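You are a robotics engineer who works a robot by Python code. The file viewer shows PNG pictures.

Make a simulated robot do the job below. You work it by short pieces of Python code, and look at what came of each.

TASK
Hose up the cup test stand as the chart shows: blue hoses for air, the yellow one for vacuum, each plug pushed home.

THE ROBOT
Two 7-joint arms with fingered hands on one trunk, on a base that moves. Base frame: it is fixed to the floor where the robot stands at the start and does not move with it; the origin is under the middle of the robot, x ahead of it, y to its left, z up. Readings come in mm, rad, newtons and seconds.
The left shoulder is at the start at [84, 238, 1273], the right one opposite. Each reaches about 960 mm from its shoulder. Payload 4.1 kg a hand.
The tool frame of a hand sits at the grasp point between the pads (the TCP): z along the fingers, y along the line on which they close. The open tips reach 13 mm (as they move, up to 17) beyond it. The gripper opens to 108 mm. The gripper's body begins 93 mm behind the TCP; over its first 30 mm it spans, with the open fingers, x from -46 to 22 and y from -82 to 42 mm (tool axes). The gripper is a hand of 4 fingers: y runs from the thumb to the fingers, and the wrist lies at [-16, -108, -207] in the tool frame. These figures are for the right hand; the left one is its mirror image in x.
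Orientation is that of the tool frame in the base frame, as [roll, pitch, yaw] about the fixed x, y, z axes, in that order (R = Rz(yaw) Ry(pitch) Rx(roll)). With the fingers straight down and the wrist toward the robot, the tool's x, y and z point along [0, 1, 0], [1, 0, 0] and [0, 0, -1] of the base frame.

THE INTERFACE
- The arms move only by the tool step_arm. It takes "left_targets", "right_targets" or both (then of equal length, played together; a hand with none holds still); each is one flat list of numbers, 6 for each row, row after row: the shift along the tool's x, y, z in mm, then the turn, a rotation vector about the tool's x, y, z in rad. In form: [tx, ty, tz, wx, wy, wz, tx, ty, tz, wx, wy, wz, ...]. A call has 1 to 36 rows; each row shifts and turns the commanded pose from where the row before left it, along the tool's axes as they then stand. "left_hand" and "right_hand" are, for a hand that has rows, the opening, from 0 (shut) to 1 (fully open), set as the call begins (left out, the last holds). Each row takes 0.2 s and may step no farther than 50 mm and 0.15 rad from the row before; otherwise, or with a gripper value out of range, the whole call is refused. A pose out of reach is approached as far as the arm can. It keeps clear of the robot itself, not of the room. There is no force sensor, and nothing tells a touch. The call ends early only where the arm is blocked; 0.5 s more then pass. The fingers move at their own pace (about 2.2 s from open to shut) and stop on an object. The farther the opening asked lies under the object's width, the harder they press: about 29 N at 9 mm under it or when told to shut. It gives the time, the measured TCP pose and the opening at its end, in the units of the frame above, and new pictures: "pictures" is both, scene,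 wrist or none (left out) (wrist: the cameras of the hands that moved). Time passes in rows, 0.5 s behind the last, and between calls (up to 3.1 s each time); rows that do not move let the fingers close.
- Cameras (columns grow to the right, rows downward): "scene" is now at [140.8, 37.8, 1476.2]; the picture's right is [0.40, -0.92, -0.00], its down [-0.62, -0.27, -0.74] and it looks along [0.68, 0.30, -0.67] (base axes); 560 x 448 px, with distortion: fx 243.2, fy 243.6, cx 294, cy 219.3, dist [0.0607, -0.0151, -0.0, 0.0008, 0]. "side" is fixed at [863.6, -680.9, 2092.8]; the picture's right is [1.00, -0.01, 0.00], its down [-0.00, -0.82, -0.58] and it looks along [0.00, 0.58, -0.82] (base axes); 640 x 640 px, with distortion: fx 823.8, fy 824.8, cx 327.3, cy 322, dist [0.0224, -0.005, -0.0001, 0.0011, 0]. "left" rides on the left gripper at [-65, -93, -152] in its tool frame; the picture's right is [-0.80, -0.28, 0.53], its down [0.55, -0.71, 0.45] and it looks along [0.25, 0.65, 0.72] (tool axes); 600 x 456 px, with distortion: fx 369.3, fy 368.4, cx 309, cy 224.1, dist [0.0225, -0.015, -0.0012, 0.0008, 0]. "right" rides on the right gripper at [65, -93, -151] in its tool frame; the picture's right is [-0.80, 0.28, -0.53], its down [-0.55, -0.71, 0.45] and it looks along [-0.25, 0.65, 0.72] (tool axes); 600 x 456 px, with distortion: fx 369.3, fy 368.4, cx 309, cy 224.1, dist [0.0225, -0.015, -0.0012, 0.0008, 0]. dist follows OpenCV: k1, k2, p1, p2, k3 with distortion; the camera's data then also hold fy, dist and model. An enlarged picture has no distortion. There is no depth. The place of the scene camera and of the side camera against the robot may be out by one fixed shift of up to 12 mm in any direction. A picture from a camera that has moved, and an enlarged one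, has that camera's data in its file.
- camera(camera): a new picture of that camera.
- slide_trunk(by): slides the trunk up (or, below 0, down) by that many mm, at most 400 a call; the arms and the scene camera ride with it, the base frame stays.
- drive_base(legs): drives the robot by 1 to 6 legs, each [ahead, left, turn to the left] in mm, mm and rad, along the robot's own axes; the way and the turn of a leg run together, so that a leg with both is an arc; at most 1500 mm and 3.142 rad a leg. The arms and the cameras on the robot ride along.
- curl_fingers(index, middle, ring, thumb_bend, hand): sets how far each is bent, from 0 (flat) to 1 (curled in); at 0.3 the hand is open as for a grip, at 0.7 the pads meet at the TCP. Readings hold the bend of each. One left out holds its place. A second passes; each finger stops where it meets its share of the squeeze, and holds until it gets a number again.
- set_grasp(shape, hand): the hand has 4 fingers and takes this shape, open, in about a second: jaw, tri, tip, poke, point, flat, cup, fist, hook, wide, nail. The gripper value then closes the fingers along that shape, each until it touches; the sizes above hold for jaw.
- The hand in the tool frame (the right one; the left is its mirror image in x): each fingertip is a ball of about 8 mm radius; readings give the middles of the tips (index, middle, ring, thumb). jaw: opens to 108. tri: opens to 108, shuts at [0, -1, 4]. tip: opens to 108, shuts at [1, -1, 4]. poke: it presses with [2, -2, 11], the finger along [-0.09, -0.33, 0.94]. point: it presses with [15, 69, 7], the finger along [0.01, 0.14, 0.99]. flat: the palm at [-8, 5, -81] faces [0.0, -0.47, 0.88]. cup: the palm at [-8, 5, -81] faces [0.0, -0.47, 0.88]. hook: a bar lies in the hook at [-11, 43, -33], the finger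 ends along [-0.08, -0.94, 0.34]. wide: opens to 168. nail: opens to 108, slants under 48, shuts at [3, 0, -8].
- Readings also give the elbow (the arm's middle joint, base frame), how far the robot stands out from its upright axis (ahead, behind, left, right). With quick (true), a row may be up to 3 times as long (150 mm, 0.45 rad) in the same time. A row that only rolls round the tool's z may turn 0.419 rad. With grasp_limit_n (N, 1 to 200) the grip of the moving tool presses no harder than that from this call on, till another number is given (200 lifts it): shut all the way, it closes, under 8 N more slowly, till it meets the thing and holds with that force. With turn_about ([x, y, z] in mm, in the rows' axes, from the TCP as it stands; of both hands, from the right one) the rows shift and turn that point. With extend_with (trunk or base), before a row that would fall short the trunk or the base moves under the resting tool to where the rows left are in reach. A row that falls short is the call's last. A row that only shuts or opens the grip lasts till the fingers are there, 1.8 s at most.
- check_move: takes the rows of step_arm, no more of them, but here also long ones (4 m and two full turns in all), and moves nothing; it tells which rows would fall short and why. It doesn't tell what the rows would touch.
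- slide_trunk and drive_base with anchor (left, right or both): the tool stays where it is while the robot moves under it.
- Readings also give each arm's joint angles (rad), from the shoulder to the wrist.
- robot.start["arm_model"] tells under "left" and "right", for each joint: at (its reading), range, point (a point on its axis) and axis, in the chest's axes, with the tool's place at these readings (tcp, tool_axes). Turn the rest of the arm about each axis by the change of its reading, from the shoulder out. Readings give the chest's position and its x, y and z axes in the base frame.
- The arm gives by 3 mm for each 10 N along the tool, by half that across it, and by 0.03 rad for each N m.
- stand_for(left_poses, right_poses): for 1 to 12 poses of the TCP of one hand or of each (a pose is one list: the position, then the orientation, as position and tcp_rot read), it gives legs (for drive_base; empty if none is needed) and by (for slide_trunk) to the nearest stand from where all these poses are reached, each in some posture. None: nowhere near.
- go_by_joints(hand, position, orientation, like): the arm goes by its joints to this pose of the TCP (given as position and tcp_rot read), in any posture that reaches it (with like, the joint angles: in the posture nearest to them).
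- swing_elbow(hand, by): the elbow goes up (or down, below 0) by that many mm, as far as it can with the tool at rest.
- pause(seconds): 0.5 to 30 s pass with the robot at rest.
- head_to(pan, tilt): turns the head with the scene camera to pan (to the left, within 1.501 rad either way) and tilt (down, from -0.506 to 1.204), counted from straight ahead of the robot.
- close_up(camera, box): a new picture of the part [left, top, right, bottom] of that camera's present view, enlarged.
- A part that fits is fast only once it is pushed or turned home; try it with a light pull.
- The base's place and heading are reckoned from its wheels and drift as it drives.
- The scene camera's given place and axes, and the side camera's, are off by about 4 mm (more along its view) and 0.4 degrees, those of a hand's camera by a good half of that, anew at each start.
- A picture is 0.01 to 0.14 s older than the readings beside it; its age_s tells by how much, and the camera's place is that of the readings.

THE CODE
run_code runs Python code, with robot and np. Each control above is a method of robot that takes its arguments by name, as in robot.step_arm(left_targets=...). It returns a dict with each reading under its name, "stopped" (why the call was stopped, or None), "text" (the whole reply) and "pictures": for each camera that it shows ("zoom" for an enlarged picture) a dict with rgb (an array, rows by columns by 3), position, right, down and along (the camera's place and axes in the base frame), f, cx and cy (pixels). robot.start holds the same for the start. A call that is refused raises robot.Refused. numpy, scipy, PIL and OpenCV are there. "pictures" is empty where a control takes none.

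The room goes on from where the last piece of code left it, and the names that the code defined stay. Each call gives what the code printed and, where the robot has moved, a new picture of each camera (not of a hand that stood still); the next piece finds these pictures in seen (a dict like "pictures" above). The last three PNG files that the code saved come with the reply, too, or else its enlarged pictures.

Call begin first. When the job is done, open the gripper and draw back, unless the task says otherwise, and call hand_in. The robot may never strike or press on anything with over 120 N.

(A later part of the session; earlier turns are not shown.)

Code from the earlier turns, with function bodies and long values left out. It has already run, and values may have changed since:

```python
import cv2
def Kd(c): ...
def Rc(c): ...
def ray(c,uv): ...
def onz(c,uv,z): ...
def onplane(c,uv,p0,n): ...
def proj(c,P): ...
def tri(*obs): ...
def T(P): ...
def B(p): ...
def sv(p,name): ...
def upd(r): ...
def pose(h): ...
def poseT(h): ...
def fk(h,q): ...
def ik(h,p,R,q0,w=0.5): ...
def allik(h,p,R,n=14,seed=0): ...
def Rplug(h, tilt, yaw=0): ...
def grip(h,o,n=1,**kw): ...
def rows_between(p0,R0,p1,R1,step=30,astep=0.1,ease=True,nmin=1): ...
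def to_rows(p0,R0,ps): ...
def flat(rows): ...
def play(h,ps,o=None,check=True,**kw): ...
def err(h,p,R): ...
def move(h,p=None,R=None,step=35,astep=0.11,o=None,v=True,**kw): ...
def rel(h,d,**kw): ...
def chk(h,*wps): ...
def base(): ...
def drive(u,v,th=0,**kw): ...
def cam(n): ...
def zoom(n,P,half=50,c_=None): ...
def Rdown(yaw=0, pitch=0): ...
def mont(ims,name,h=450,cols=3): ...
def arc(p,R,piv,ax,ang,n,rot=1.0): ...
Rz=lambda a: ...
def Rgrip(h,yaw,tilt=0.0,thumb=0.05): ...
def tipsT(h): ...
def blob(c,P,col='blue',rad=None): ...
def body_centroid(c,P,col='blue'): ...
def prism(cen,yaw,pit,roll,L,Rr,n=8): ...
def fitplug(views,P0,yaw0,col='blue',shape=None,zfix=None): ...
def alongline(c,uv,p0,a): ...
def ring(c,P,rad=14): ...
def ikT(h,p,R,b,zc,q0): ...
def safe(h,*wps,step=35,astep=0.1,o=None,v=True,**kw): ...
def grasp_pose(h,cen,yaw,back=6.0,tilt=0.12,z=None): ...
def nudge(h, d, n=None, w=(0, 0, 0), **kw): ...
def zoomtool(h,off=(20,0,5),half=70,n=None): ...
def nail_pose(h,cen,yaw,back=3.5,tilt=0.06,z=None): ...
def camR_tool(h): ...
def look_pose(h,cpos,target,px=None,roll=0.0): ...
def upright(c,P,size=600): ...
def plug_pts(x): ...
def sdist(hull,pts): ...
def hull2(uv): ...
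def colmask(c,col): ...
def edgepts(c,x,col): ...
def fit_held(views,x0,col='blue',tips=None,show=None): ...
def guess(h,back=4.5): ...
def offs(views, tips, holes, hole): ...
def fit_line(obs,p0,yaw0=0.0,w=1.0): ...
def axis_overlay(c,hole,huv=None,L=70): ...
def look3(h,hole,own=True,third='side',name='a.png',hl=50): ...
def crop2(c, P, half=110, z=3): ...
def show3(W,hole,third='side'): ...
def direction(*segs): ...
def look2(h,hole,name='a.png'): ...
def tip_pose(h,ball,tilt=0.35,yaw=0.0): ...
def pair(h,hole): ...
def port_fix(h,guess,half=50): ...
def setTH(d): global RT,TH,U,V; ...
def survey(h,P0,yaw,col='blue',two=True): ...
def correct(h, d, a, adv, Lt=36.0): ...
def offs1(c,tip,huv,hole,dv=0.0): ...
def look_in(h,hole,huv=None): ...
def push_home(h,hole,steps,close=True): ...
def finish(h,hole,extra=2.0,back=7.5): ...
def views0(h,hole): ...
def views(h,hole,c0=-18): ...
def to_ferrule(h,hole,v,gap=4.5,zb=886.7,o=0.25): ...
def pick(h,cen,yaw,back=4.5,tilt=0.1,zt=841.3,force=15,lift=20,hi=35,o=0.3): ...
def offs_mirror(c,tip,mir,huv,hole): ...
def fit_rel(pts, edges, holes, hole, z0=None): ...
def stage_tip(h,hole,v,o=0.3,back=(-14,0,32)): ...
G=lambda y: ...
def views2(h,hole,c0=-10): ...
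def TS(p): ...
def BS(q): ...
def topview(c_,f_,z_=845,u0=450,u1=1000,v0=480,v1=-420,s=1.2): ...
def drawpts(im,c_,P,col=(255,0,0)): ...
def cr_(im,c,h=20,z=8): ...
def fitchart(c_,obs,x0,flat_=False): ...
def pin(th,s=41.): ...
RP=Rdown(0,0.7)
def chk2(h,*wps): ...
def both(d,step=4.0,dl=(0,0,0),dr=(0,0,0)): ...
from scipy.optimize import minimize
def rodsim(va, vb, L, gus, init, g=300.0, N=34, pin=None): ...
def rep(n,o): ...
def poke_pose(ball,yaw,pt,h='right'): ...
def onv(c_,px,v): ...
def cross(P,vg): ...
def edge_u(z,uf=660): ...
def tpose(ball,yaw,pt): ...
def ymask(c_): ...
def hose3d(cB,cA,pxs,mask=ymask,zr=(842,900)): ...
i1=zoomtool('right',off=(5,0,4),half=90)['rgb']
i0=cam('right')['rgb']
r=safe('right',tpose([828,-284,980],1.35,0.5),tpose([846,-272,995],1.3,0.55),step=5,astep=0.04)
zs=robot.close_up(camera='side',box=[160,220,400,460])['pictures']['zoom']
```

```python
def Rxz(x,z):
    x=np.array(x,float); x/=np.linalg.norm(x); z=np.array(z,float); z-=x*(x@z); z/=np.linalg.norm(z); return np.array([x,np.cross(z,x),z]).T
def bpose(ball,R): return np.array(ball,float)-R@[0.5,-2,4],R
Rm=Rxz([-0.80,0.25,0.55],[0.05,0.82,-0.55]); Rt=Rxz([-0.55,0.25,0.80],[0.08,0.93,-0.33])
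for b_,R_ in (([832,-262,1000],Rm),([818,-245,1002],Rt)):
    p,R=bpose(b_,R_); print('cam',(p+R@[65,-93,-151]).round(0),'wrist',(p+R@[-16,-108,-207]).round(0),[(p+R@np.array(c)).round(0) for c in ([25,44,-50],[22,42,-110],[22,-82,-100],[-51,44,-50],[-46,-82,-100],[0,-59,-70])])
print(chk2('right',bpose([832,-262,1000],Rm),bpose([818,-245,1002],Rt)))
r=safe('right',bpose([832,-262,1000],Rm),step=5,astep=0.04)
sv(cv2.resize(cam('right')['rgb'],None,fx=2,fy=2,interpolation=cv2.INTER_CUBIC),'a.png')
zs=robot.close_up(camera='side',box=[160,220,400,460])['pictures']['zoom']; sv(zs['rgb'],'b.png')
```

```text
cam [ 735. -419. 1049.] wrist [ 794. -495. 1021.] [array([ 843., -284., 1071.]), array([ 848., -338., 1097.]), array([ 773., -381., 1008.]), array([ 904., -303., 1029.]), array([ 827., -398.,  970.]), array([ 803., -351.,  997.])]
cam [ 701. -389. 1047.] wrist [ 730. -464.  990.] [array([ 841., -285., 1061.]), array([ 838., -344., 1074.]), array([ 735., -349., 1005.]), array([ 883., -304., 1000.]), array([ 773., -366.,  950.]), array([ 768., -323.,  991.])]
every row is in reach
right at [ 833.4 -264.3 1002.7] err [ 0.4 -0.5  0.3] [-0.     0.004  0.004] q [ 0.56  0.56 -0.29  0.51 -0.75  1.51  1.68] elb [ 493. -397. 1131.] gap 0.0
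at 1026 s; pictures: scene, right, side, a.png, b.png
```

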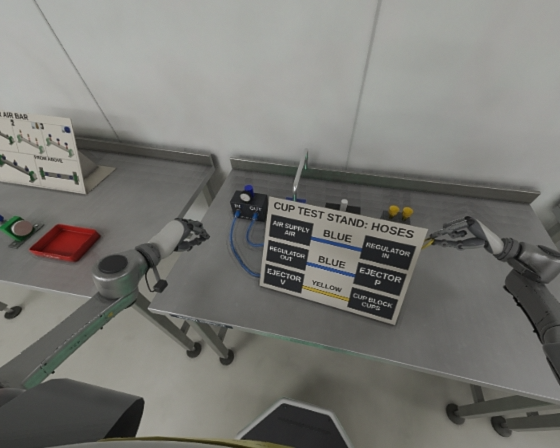

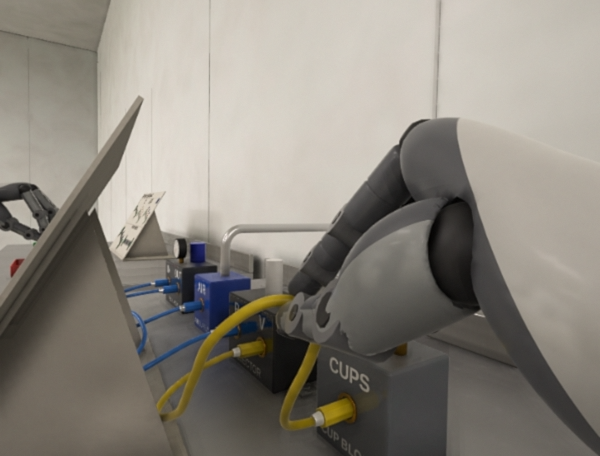

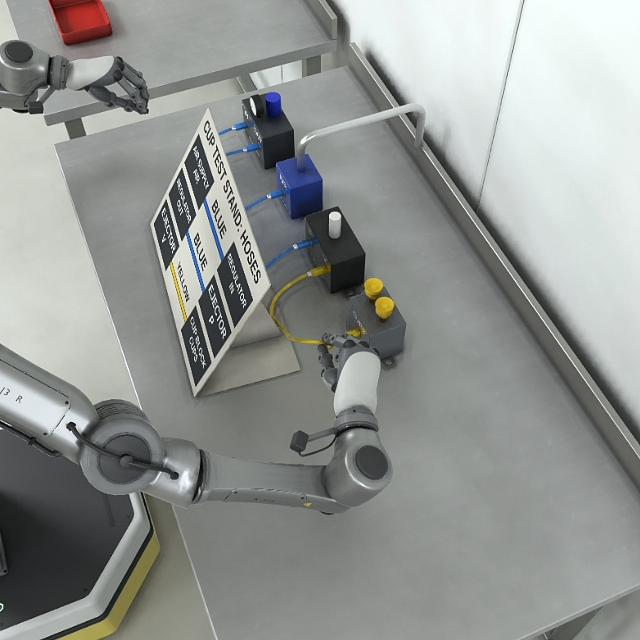

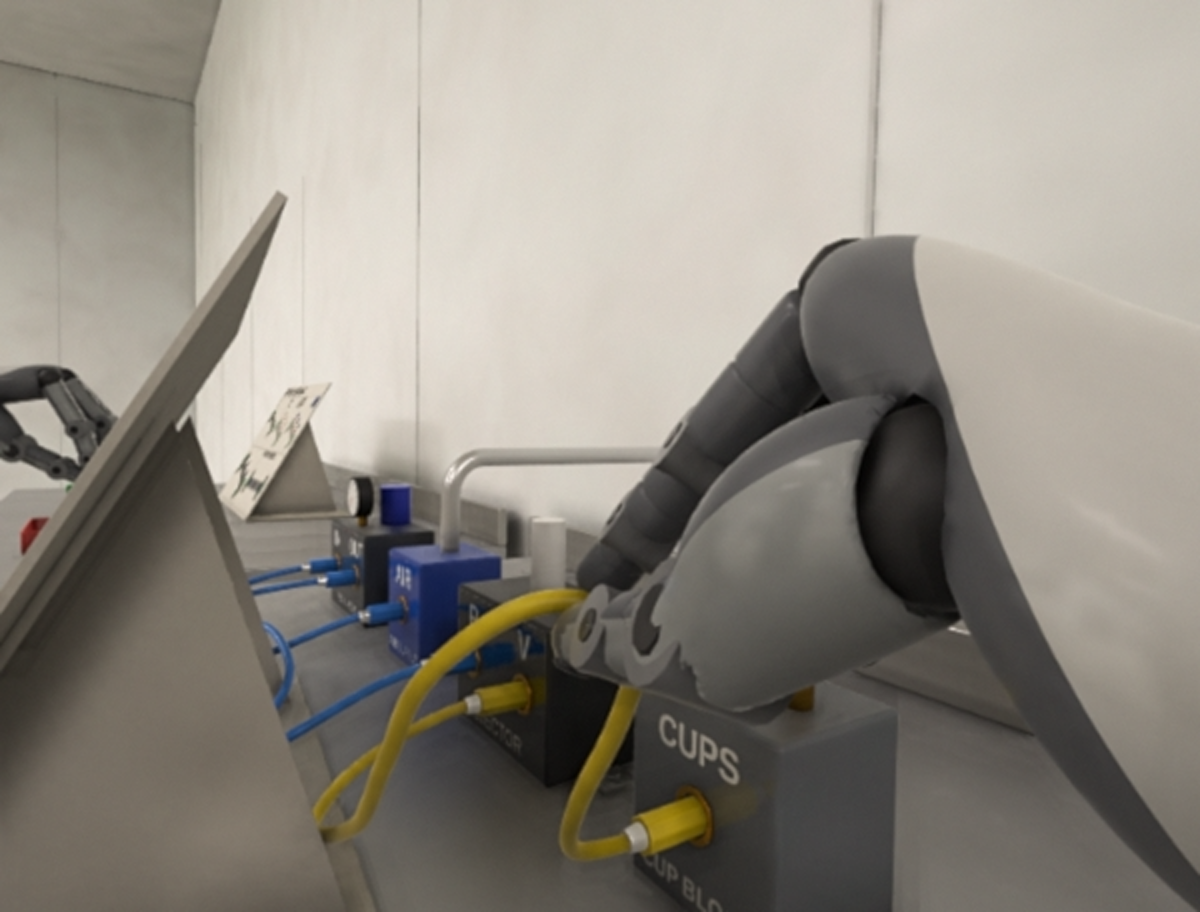

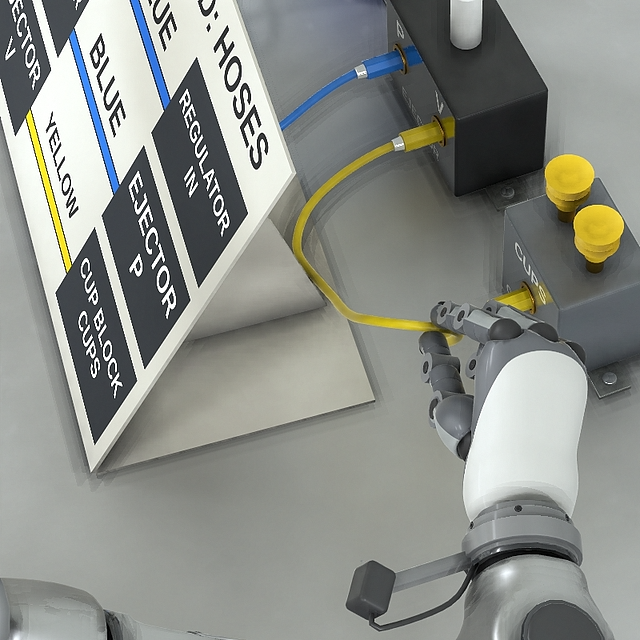

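```python
def rod2(A,tA,Bq,tB,L,init,g=600.,N=24,cons=None):
    l=L/N; tA=np.array(tA,float)/np.linalg.norm(tA); tB=np.array(tB,float)/np.linalg.norm(tB)
    fa=np.array([A-tA*l/2,A+tA*l/2]); fb=np.array([Bq+tB*l/2,Bq-tB*l/2])
    def EG(x,out=False):
        P=np.vstack([fa,x.reshape(-1,3),fb]); G=np.zeros_like(P); d=np.diff(P,axis=0); n=np.linalg.norm(d,axis=1)
        c=P[2:]-2*P[1:-1]+P[:-2]; E=0.5*(c**2).sum()/l**3; G[2:]+=c/l**3; G[1:-1]-=2*c/l**3; G[:-2]+=c/l**3
        ks=3e6; E+=0.5*ks*((n-l)**2).sum(); f=(ks*(n-l)/n)[:,None]*d; G[1:]+=f; G[:-1]-=f
        E+=g*l*P[:,2].sum(); G[:,2]+=g*l
        pen=np.maximum(0,.845-P[:,2]); E+=0.5*1e6*(pen**2).sum(); G[:,2]-=1e6*pen
        return (P,l*l/np.linalg.norm(c,axis=1).max()) if out else (E,G[2:-2].ravel())
    pts=np.vstack([A,init,Bq]); s=np.r_[0,np.cumsum(np.linalg.norm(np.diff(pts,axis=0),axis=1))]; ss=(np.arange(1,N-1)+.5)/N*s[-1]
    x0=np.stack([np.interp(ss,s,pts[:,k]) for k in range(3)],1).ravel()
    r=minimize(lambda y:(lambda o:(o[0],o[1]*1e-3))(EG(y*1e-3)),x0*1e3,jac=True,method='L-BFGS-B',options=dict(maxiter=5000,maxfun=8000,ftol=1e-14,gtol=1e-7))
    return EG(r.x*1e-3,True)
Vf=np.array([.884,-.055,.888])
for b_,x_ in [([846,-272,995],[-.96,.27,0]),([832,-262,1000],Rm[:,0]),([818,-245,1002],Rt[:,0]),([850,-255,1010],Rt[:,0]),([850,-230,1020],[-.4,.25,.88]),([865,-230,1025],[-.25,.25,.93]),([830,-215,1015],[-.45,.3,.85])]:
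    for g_ in (600,2000):
        pb=(np.array(b_)-[7,19,0])*1e-3
        P,rm=rod2(Vf,[-1,0,0],pb,x_,.355,np.array([[.78,-.08,.92],[.76,-.18,.99]]),g=g_)
        ix,X=cross(P,-.131); print(b_,np.round(x_,2),g_,'cross',X,'s',round(ix*14.8-7),'edge',round(797-0.31*(X[2]-844)),'Rmin',round(rm*1e3))
```

```text
[846, -272, 995] [-0.96  0.27  0.  ] 600 cross [ 780. -131.  904.] s 138 edge 778 Rmin 67
[846, -272, 995] [-0.96  0.27  0.  ] 2000 cross [ 798. -131.  873.] s 124 edge 788 Rmin 41
[832, -262, 1000] [-0.8   0.25  0.55] 600 cross [ 771. -131.  932.] s 152 edge 770 Rmin 47
[832, -262, 1000] [-0.8   0.25  0.55] 2000 cross [ 785. -131.  889.] s 133 edge 783 Rmin 31
[818, -245, 1002] [-0.55  0.25  0.8 ] 600 cross [ 760. -131.  961.] s 176 edge 761 Rmin 44
[818, -245, 1002] [-0.55  0.25  0.8 ] 2000 cross [ 770. -131.  902.] s 148 edge 779 Rmin 29
[850, -255, 1010] [-0.55  0.25  0.8 ] 600 cross [ 780. -131.  955.] s 158 edge 763 Rmin 43
[850, -255, 1010] [-0.55  0.25  0.8 ] 2000 cross [ 787. -131.  902.] s 134 edge 779 Rmin 28
[850, -230, 1020] [-0.4   0.25  0.88] 600 cross [ 775. -131.  986.] s 185 edge 753 Rmin 44
[850, -230, 1020] [-0.4   0.25  0.88] 2000 cross [ 776. -131.  917.] s 148 edge 774 Rmin 28
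[865, -230, 1025] [-0.25  0.25  0.93] 600 cross [ 789. -131.  997.] s 185 edge 750 Rmin 42
[865, -230, 1025] [-0.25  0.25  0.93] 2000 cross [ 784. -131.  926.] s 147 edge 772 Rmin 27
[830, -215, 1015] [-0.45  0.3   0.85] 600 cross [ 757. -131.  996.] s 207 edge 750 Rmin 48
[830, -215, 1015] [-0.45  0.3   0.85] 2000 cross [ 758. -131.  921.] s 166 edge 773 Rmin 29
at 1026 s; pictures: none, as the robot has not moved
```

```python
r=safe('right',tpose([815,-285,965],1.35,0.5),tpose([802,-300,915],1.45,0.3),tpose([795,-303,868],1.5,0.18),step=7,astep=0.05)
i0=cam('right')['rgb']
r=grip('right',0.2); r=safe('right',tpose([797,-310,930],1.35,0.3),step=10,astep=0.05)
r=upd(robot.set_grasp(shape='poke',hand='right'))
r=safe('right',poke_pose([790,-330,930],1.25,0.45),step=10,astep=0.05)
cB=cam('right')
sv(np.hstack([i0,cB['rgb']]),'a.png')
sv(topview(cB,B,z_=848,u0=600,u1=1000,v0=0,v1=-450,s=2),'b.png')
```

```text
right at [ 795.6 -304.3  871.4] err [-0.1  1.1  0.3] [-0.     0.003  0.001] q [ 0.56  0.7  -0.55  0.73 -1.3   1.31  1.26] elb [ 479. -437. 1156.] gap 0.0
right at [ 797.3 -309.9  933.8] err [ 0.  -0.8 -0.1] [ 0.001 -0.001 -0.006] q [ 0.47  0.79 -0.44  0.94 -1.2   1.27  1.43] elb [ 449. -469. 1157.] gap 23.4
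right at [ 789.6 -336.9  932.7] err [-0.6  1.  -0.5] [ 0.003 -0.001  0.006] q [ 0.37  0.76 -0.31  0.9  -1.1   1.28  1.36] elb [ 420. -471. 1143.] gap 0.2
at 1041 s; pictures: scene, right, side, a.png, b.png
```

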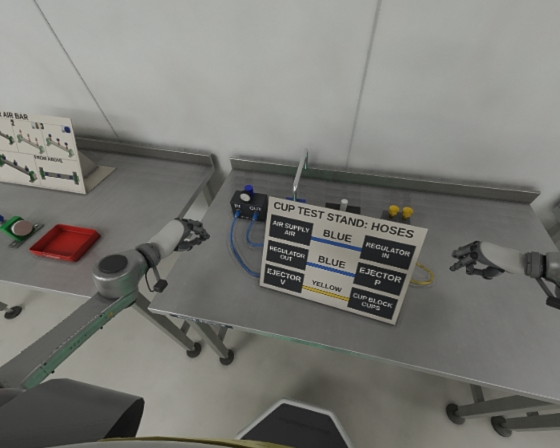

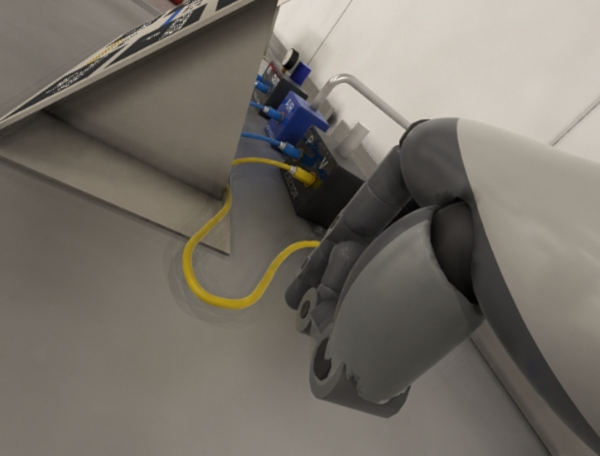

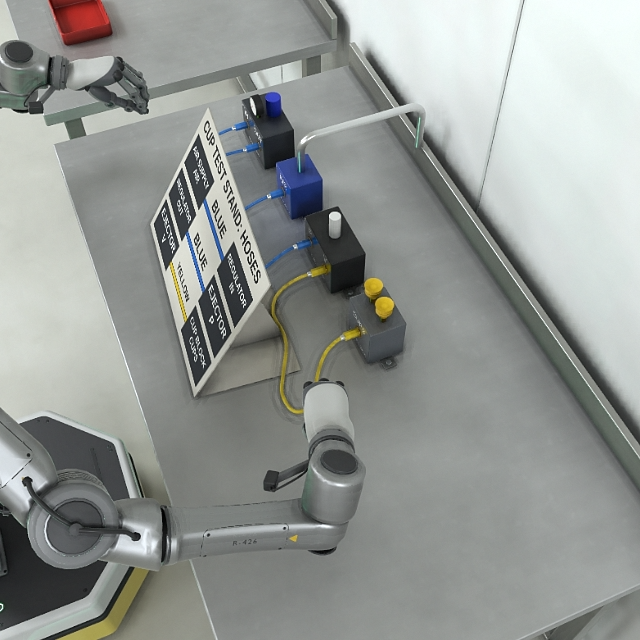

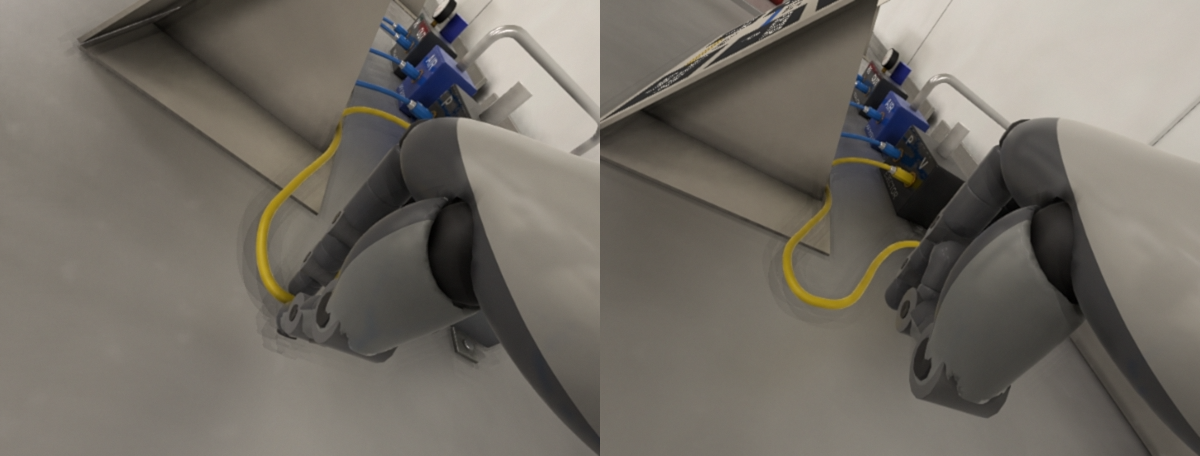

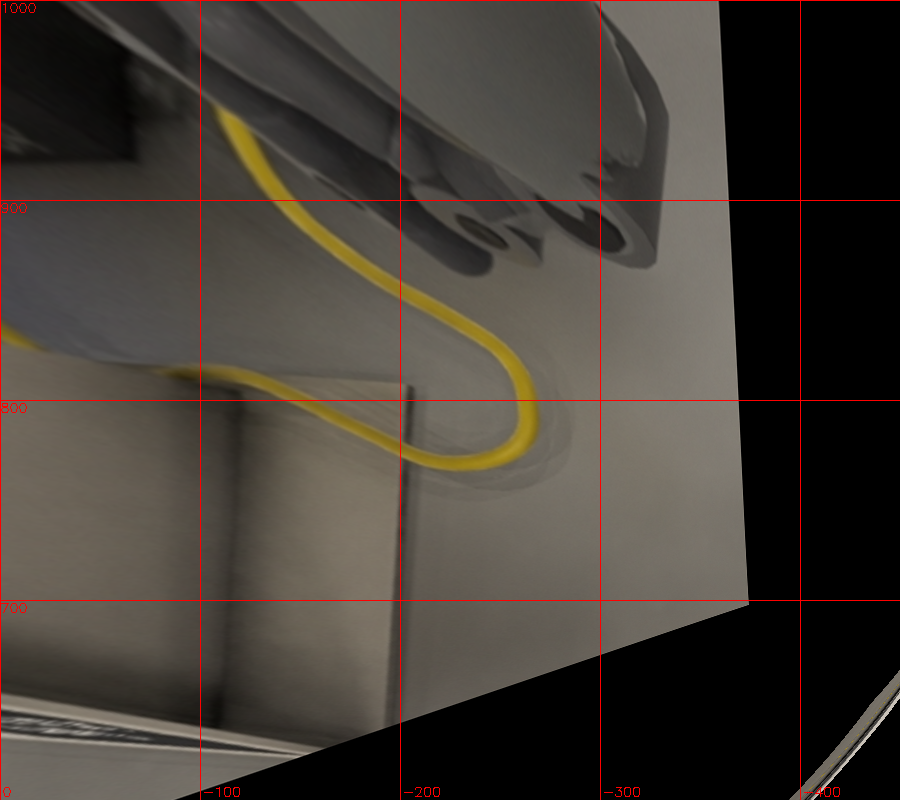

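```python
yw,pt=1.15,0.45
print(chk2('right',poke_pose([796,-246,900],yw,pt),poke_pose([796,-246,852],yw,pt),poke_pose([815,-295,851],yw,pt),poke_pose([858,-335,851],1.0,pt)))
r=safe('right',poke_pose([796,-247,905],yw,pt),poke_pose([796,-247,853],yw,pt),step=9,astep=0.05)
i0=cam('right')['rgb']
r=safe('right',poke_pose([805,-285,851.5],yw,pt),poke_pose([830,-318,851.5],1.05,pt),step=4,astep=0.05)
sv(np.hstack([i0,cam('right')['rgb']]),'a.png')
zs=robot.close_up(camera='side',box=[180,220,440,480])['pictures']['zoom']; sv(zs['rgb'],'b.png')
```

```text
every row is in reach
right at [ 795.5 -248.1  856.8] err [ 1.1 -1.8 -0.3] [ 0.    -0.003 -0.   ] q [ 0.34  0.6  -0.37  0.9  -1.15  1.04  1.34] elb [ 415. -422. 1099.] gap 0.2
right at [ 832.1 -321.9  855.1] err [-1.8  1.  -0.1] [-0.004  0.007 -0.002] q [ 0.44  0.61 -0.33  0.62 -1.06  1.12  1.22] elb [ 452. -418. 1116.] gap 0.2
at 1051 s; pictures: scene, right, side, a.png, b.png
```

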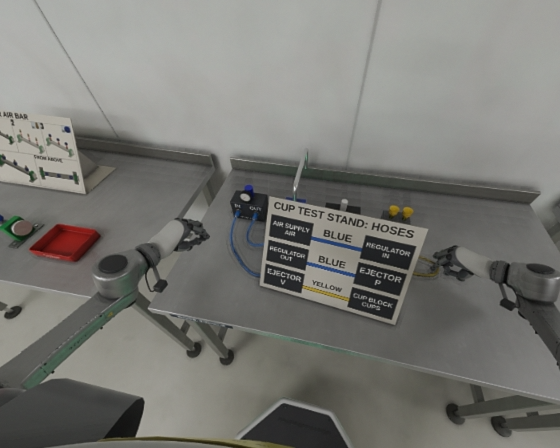

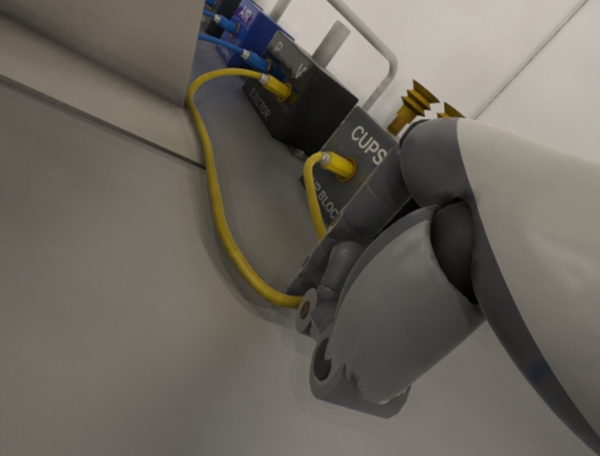

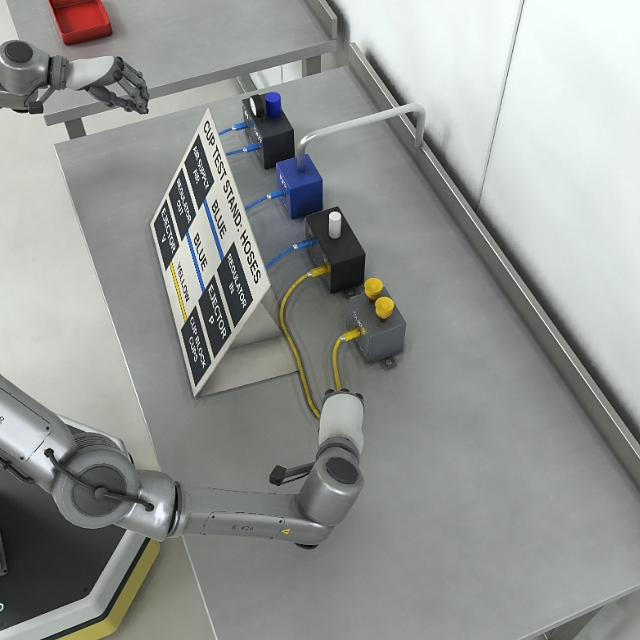

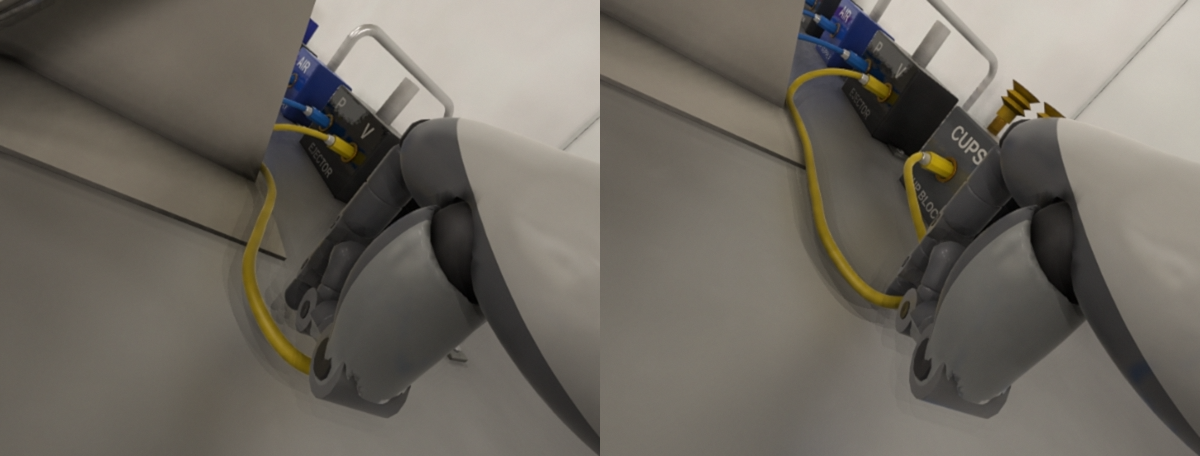

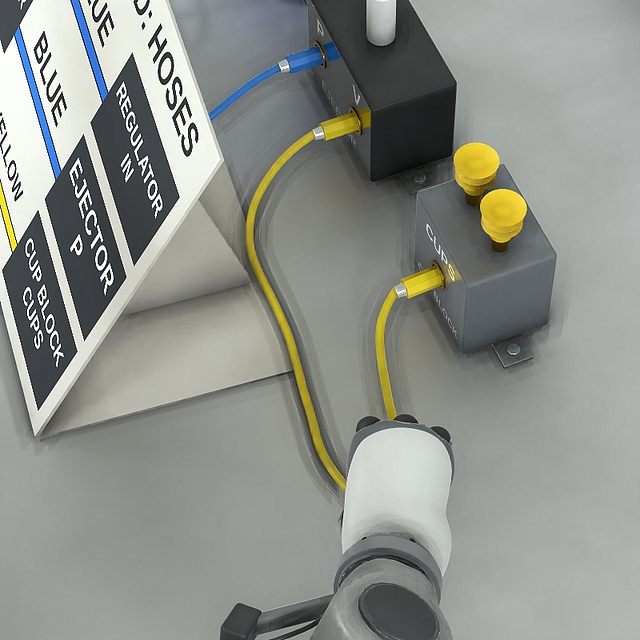

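```python
r=safe('right',poke_pose([842,-343,851],1.0,pt),step=3,astep=0.05)
sv(cv2.resize(cam('right')['rgb'],None,fx=1.5,fy=1.5,interpolation=cv2.INTER_CUBIC),'a.png')
zs=robot.close_up(camera='side',box=[180,220,440,480])['pictures']['zoom']; sv(zs['rgb'],'b.png')
sv(topview(cam('side'),BS,z_=843,v0=330,v1=-420),'c.png')
print(poseT('left')[0],base())
```

```text
right at [ 842.2 -339.1  854.5] err [-0.  -6.8  0. ] [-0.003  0.001 -0.005] q [ 0.46  0.61 -0.32  0.55 -1.04  1.12  1.2 ] elb [ 458. -419. 1121.] gap 0.2
[697.272 414.114 982.   ] [178.769   8.645   0.021]
at 1054 s; pictures: scene, right, side, a.png, b.png, c.png
```

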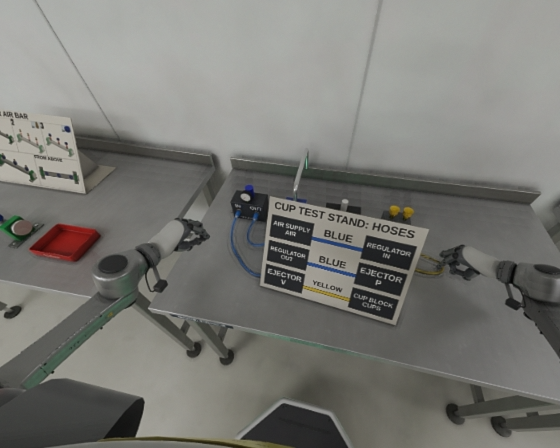

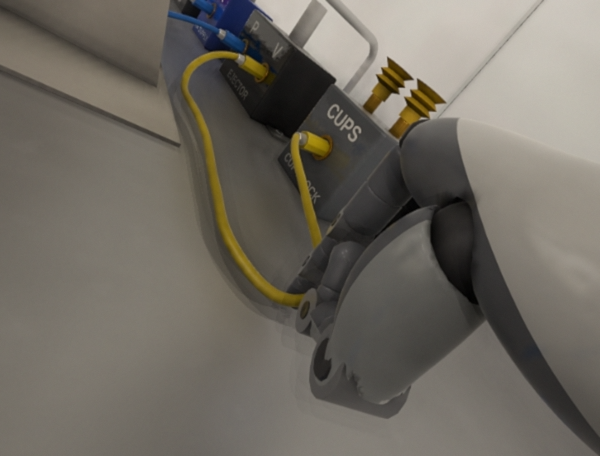

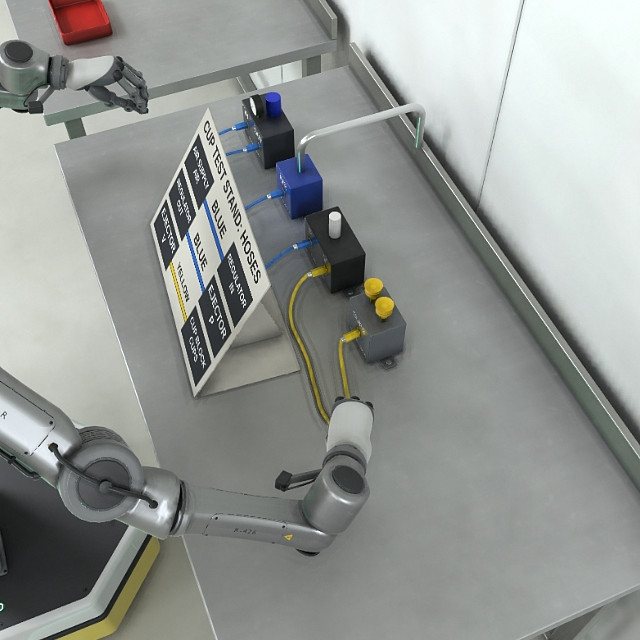

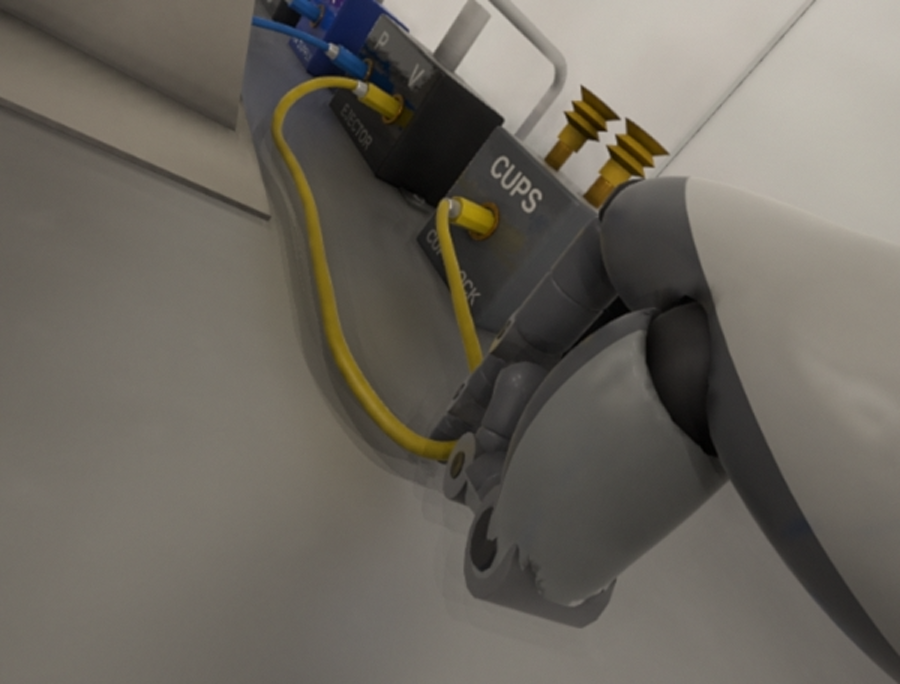

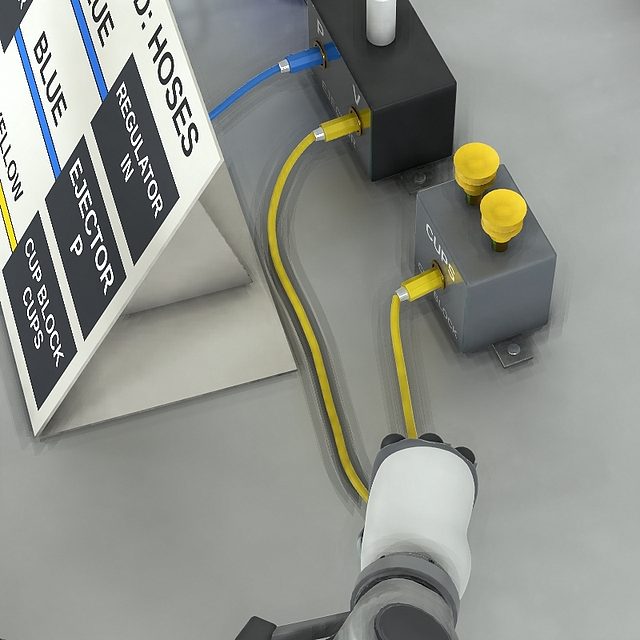

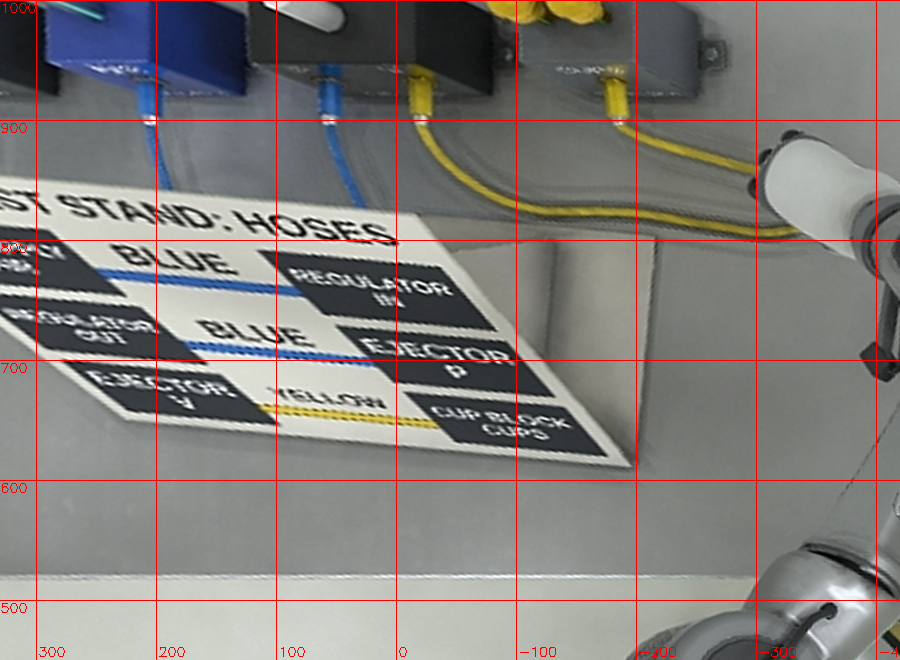

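```python
print(nudge('right',[-8,22,0],n=5)); print(nudge('right',[-8,14,1],n=4))
cr=cam('right')
a=zoom('right',[915,-188,888],half=60); b=zoom('right',[915,-30,888],half=60)
sv(np.hstack([a['rgb'],b['rgb'],cr['rgb'][:453]]),'a.png')
zs=robot.close_up(camera='side',box=[260,240,420,400])['pictures']['zoom']; sv(zs['rgb'],'b.png')
sv(topview(cam('side'),BS,z_=843,v0=330,v1=-420),'c.png')
```

```text
[ 834.279 -323.239  853.   ]
[ 825.052 -310.41   853.1  ]
at 1057 s; pictures: scene, right, side, a.png, b.png, c.png
```

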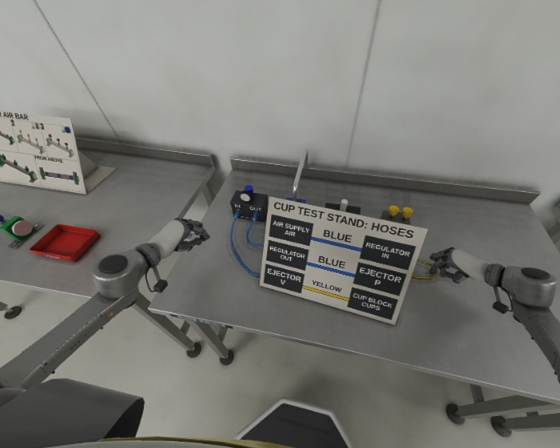

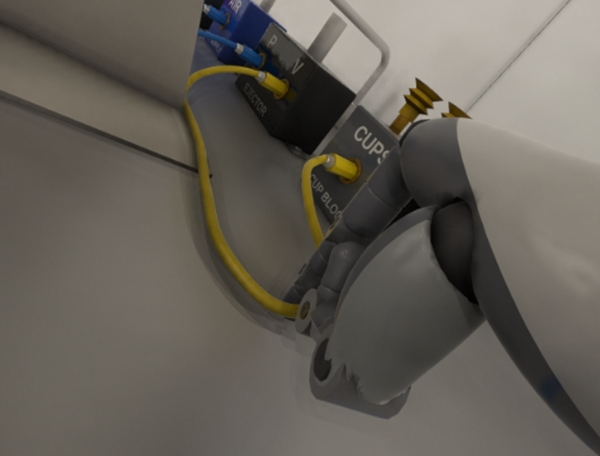

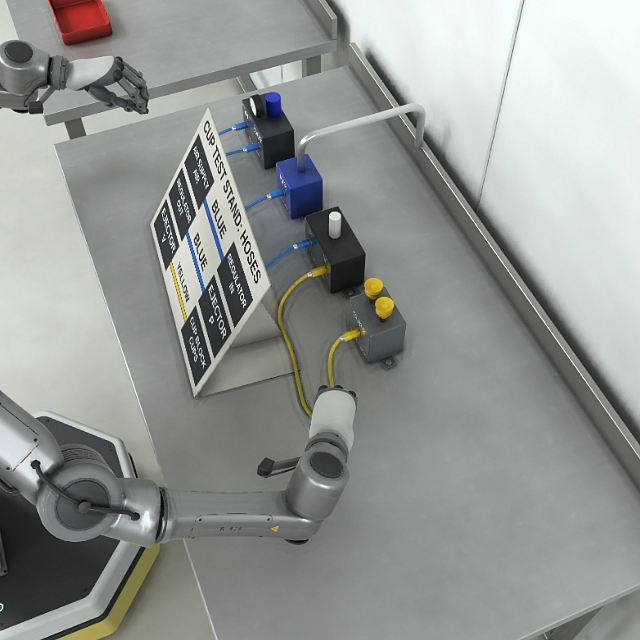

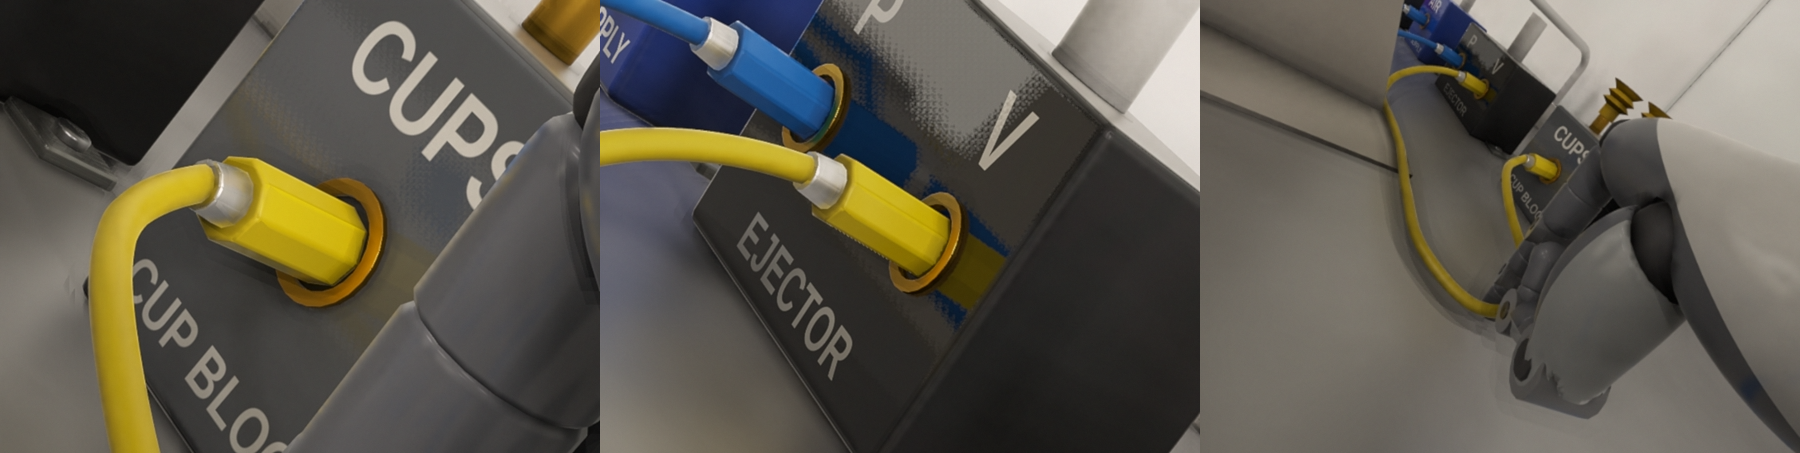

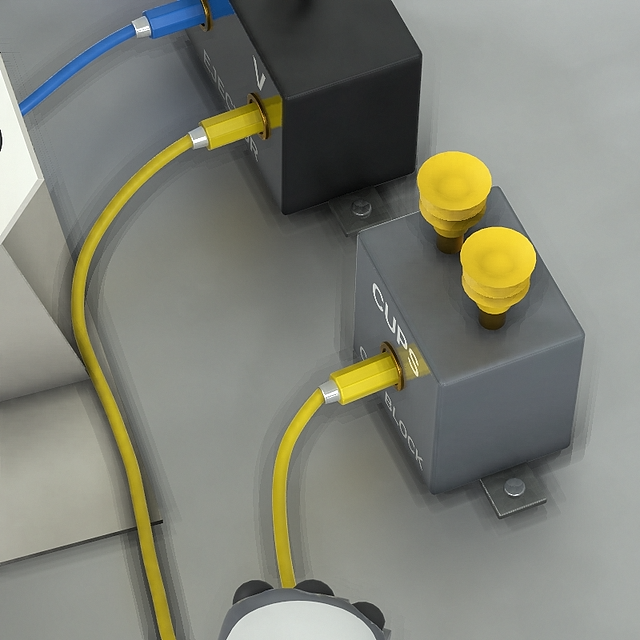

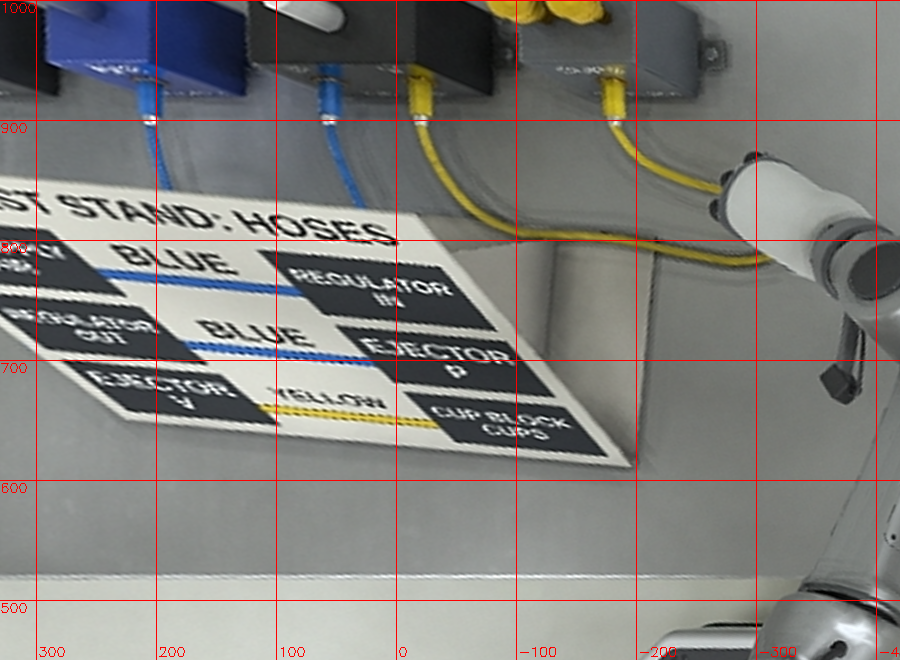

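```python
print(nudge('right',[-10,22,1],n=6)); print(nudge('right',[-4,12,6],n=3)); print(nudge('right',[0,-5,70],n=7))
r=safe('right',([760,-370,965],Rdown(0.8,0.55)),([680,-390,975],Rdown(0.4,0.65)),step=22,astep=0.07)
r=upd(robot.set_grasp(shape='jaw',hand='right')); r=grip('right',0.3); r=grip('right',0.0,grasp_limit_n=12); r=grip('right',0.0)
sv(topview(cam('side'),BS,z_=843,v0=330,v1=-420),'c.png')
```

```text
[ 815.247 -288.917  857.4  ]
[ 811.792 -274.375  860.8  ]
[ 811.526 -281.54   933.6  ]
right at [ 680.4 -391.5  973. ] err [-0.4  1.5  2. ] [-0.001 -0.005  0.   ] q [-0.34  0.66  0.07  1.69 -1.13  0.46  1.69] elb [ 160. -459. 1100.] gap 0.2
at 1071 s; pictures: scene, right, side, c.png
```

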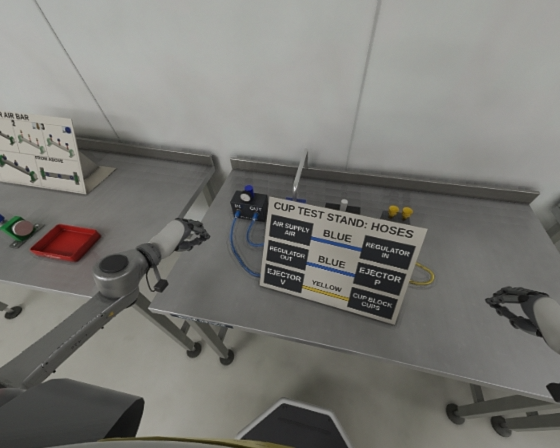

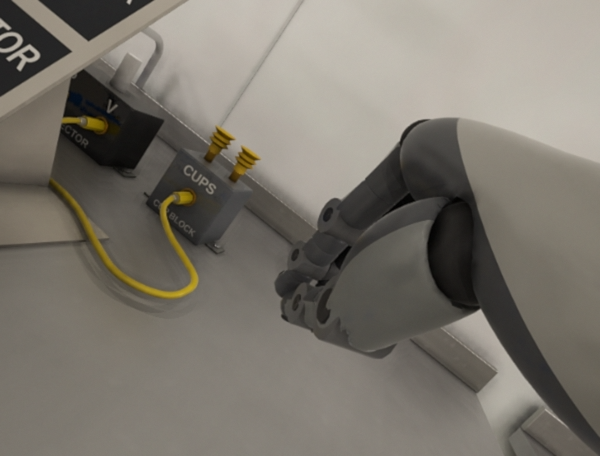

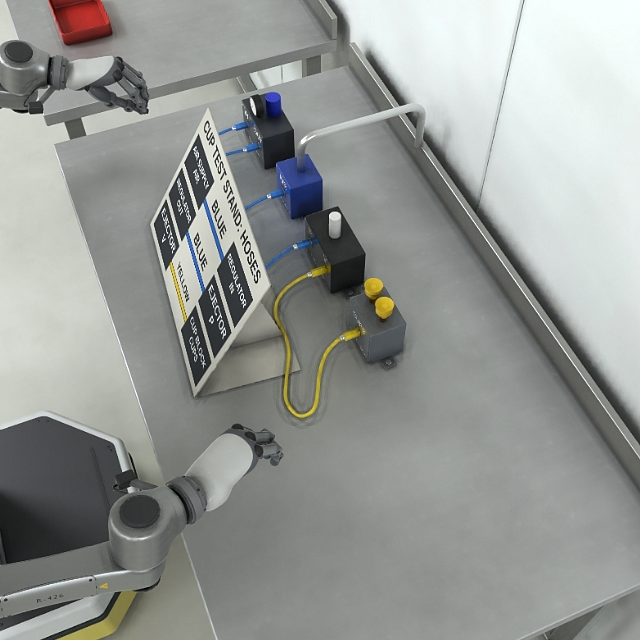

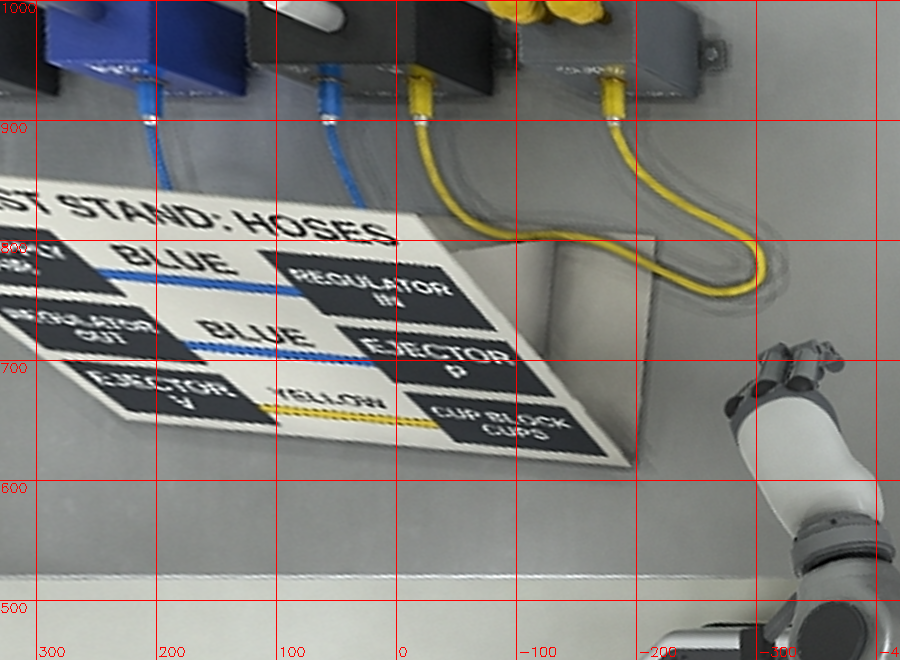

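```python
r=drive(105,10,0.015)
r=safe('left',([580,350,930],RP),([570,300,900],RP),([600,190,882],RP),step=22,astep=0.06)
r=safe('right',([570,-320,930],RP),([555,-270,900],RP),([575,-118,882],RP),step=22,astep=0.06)
cl=cam('left'); cr=cam('right')
sv(cv2.resize(np.hstack([cl['rgb'],cr['rgb']]),None,fx=1.5,fy=1.5,interpolation=cv2.INTER_CUBIC),'a.png')
print(T(onz(cl,(450,265),845)))
```

```text
base [103.774   9.34    0.022] out [555.0, 289.0, 584.0, 567.0]
left at [600.2 192.1 882. ] err [-0.2 -2.1  0. ] [-0.005 -0.    -0.003] q [-0.27  0.28 -0.5   1.68 -1.49 -0.41  1.71] elb [  86.  341. 1024.] gap 0.0
right at [ 577.3 -115.   883.2] err [-2.3 -3.  -1.2] [0.001 0.001 0.005] q [-0.35  0.19 -0.52  1.7  -1.58 -0.46  1.71] elb [  69. -280. 1025.] gap 0.0
[638.055 128.406 845.   ]
at 1083 s; pictures: scene, right, left, side, a.png
```

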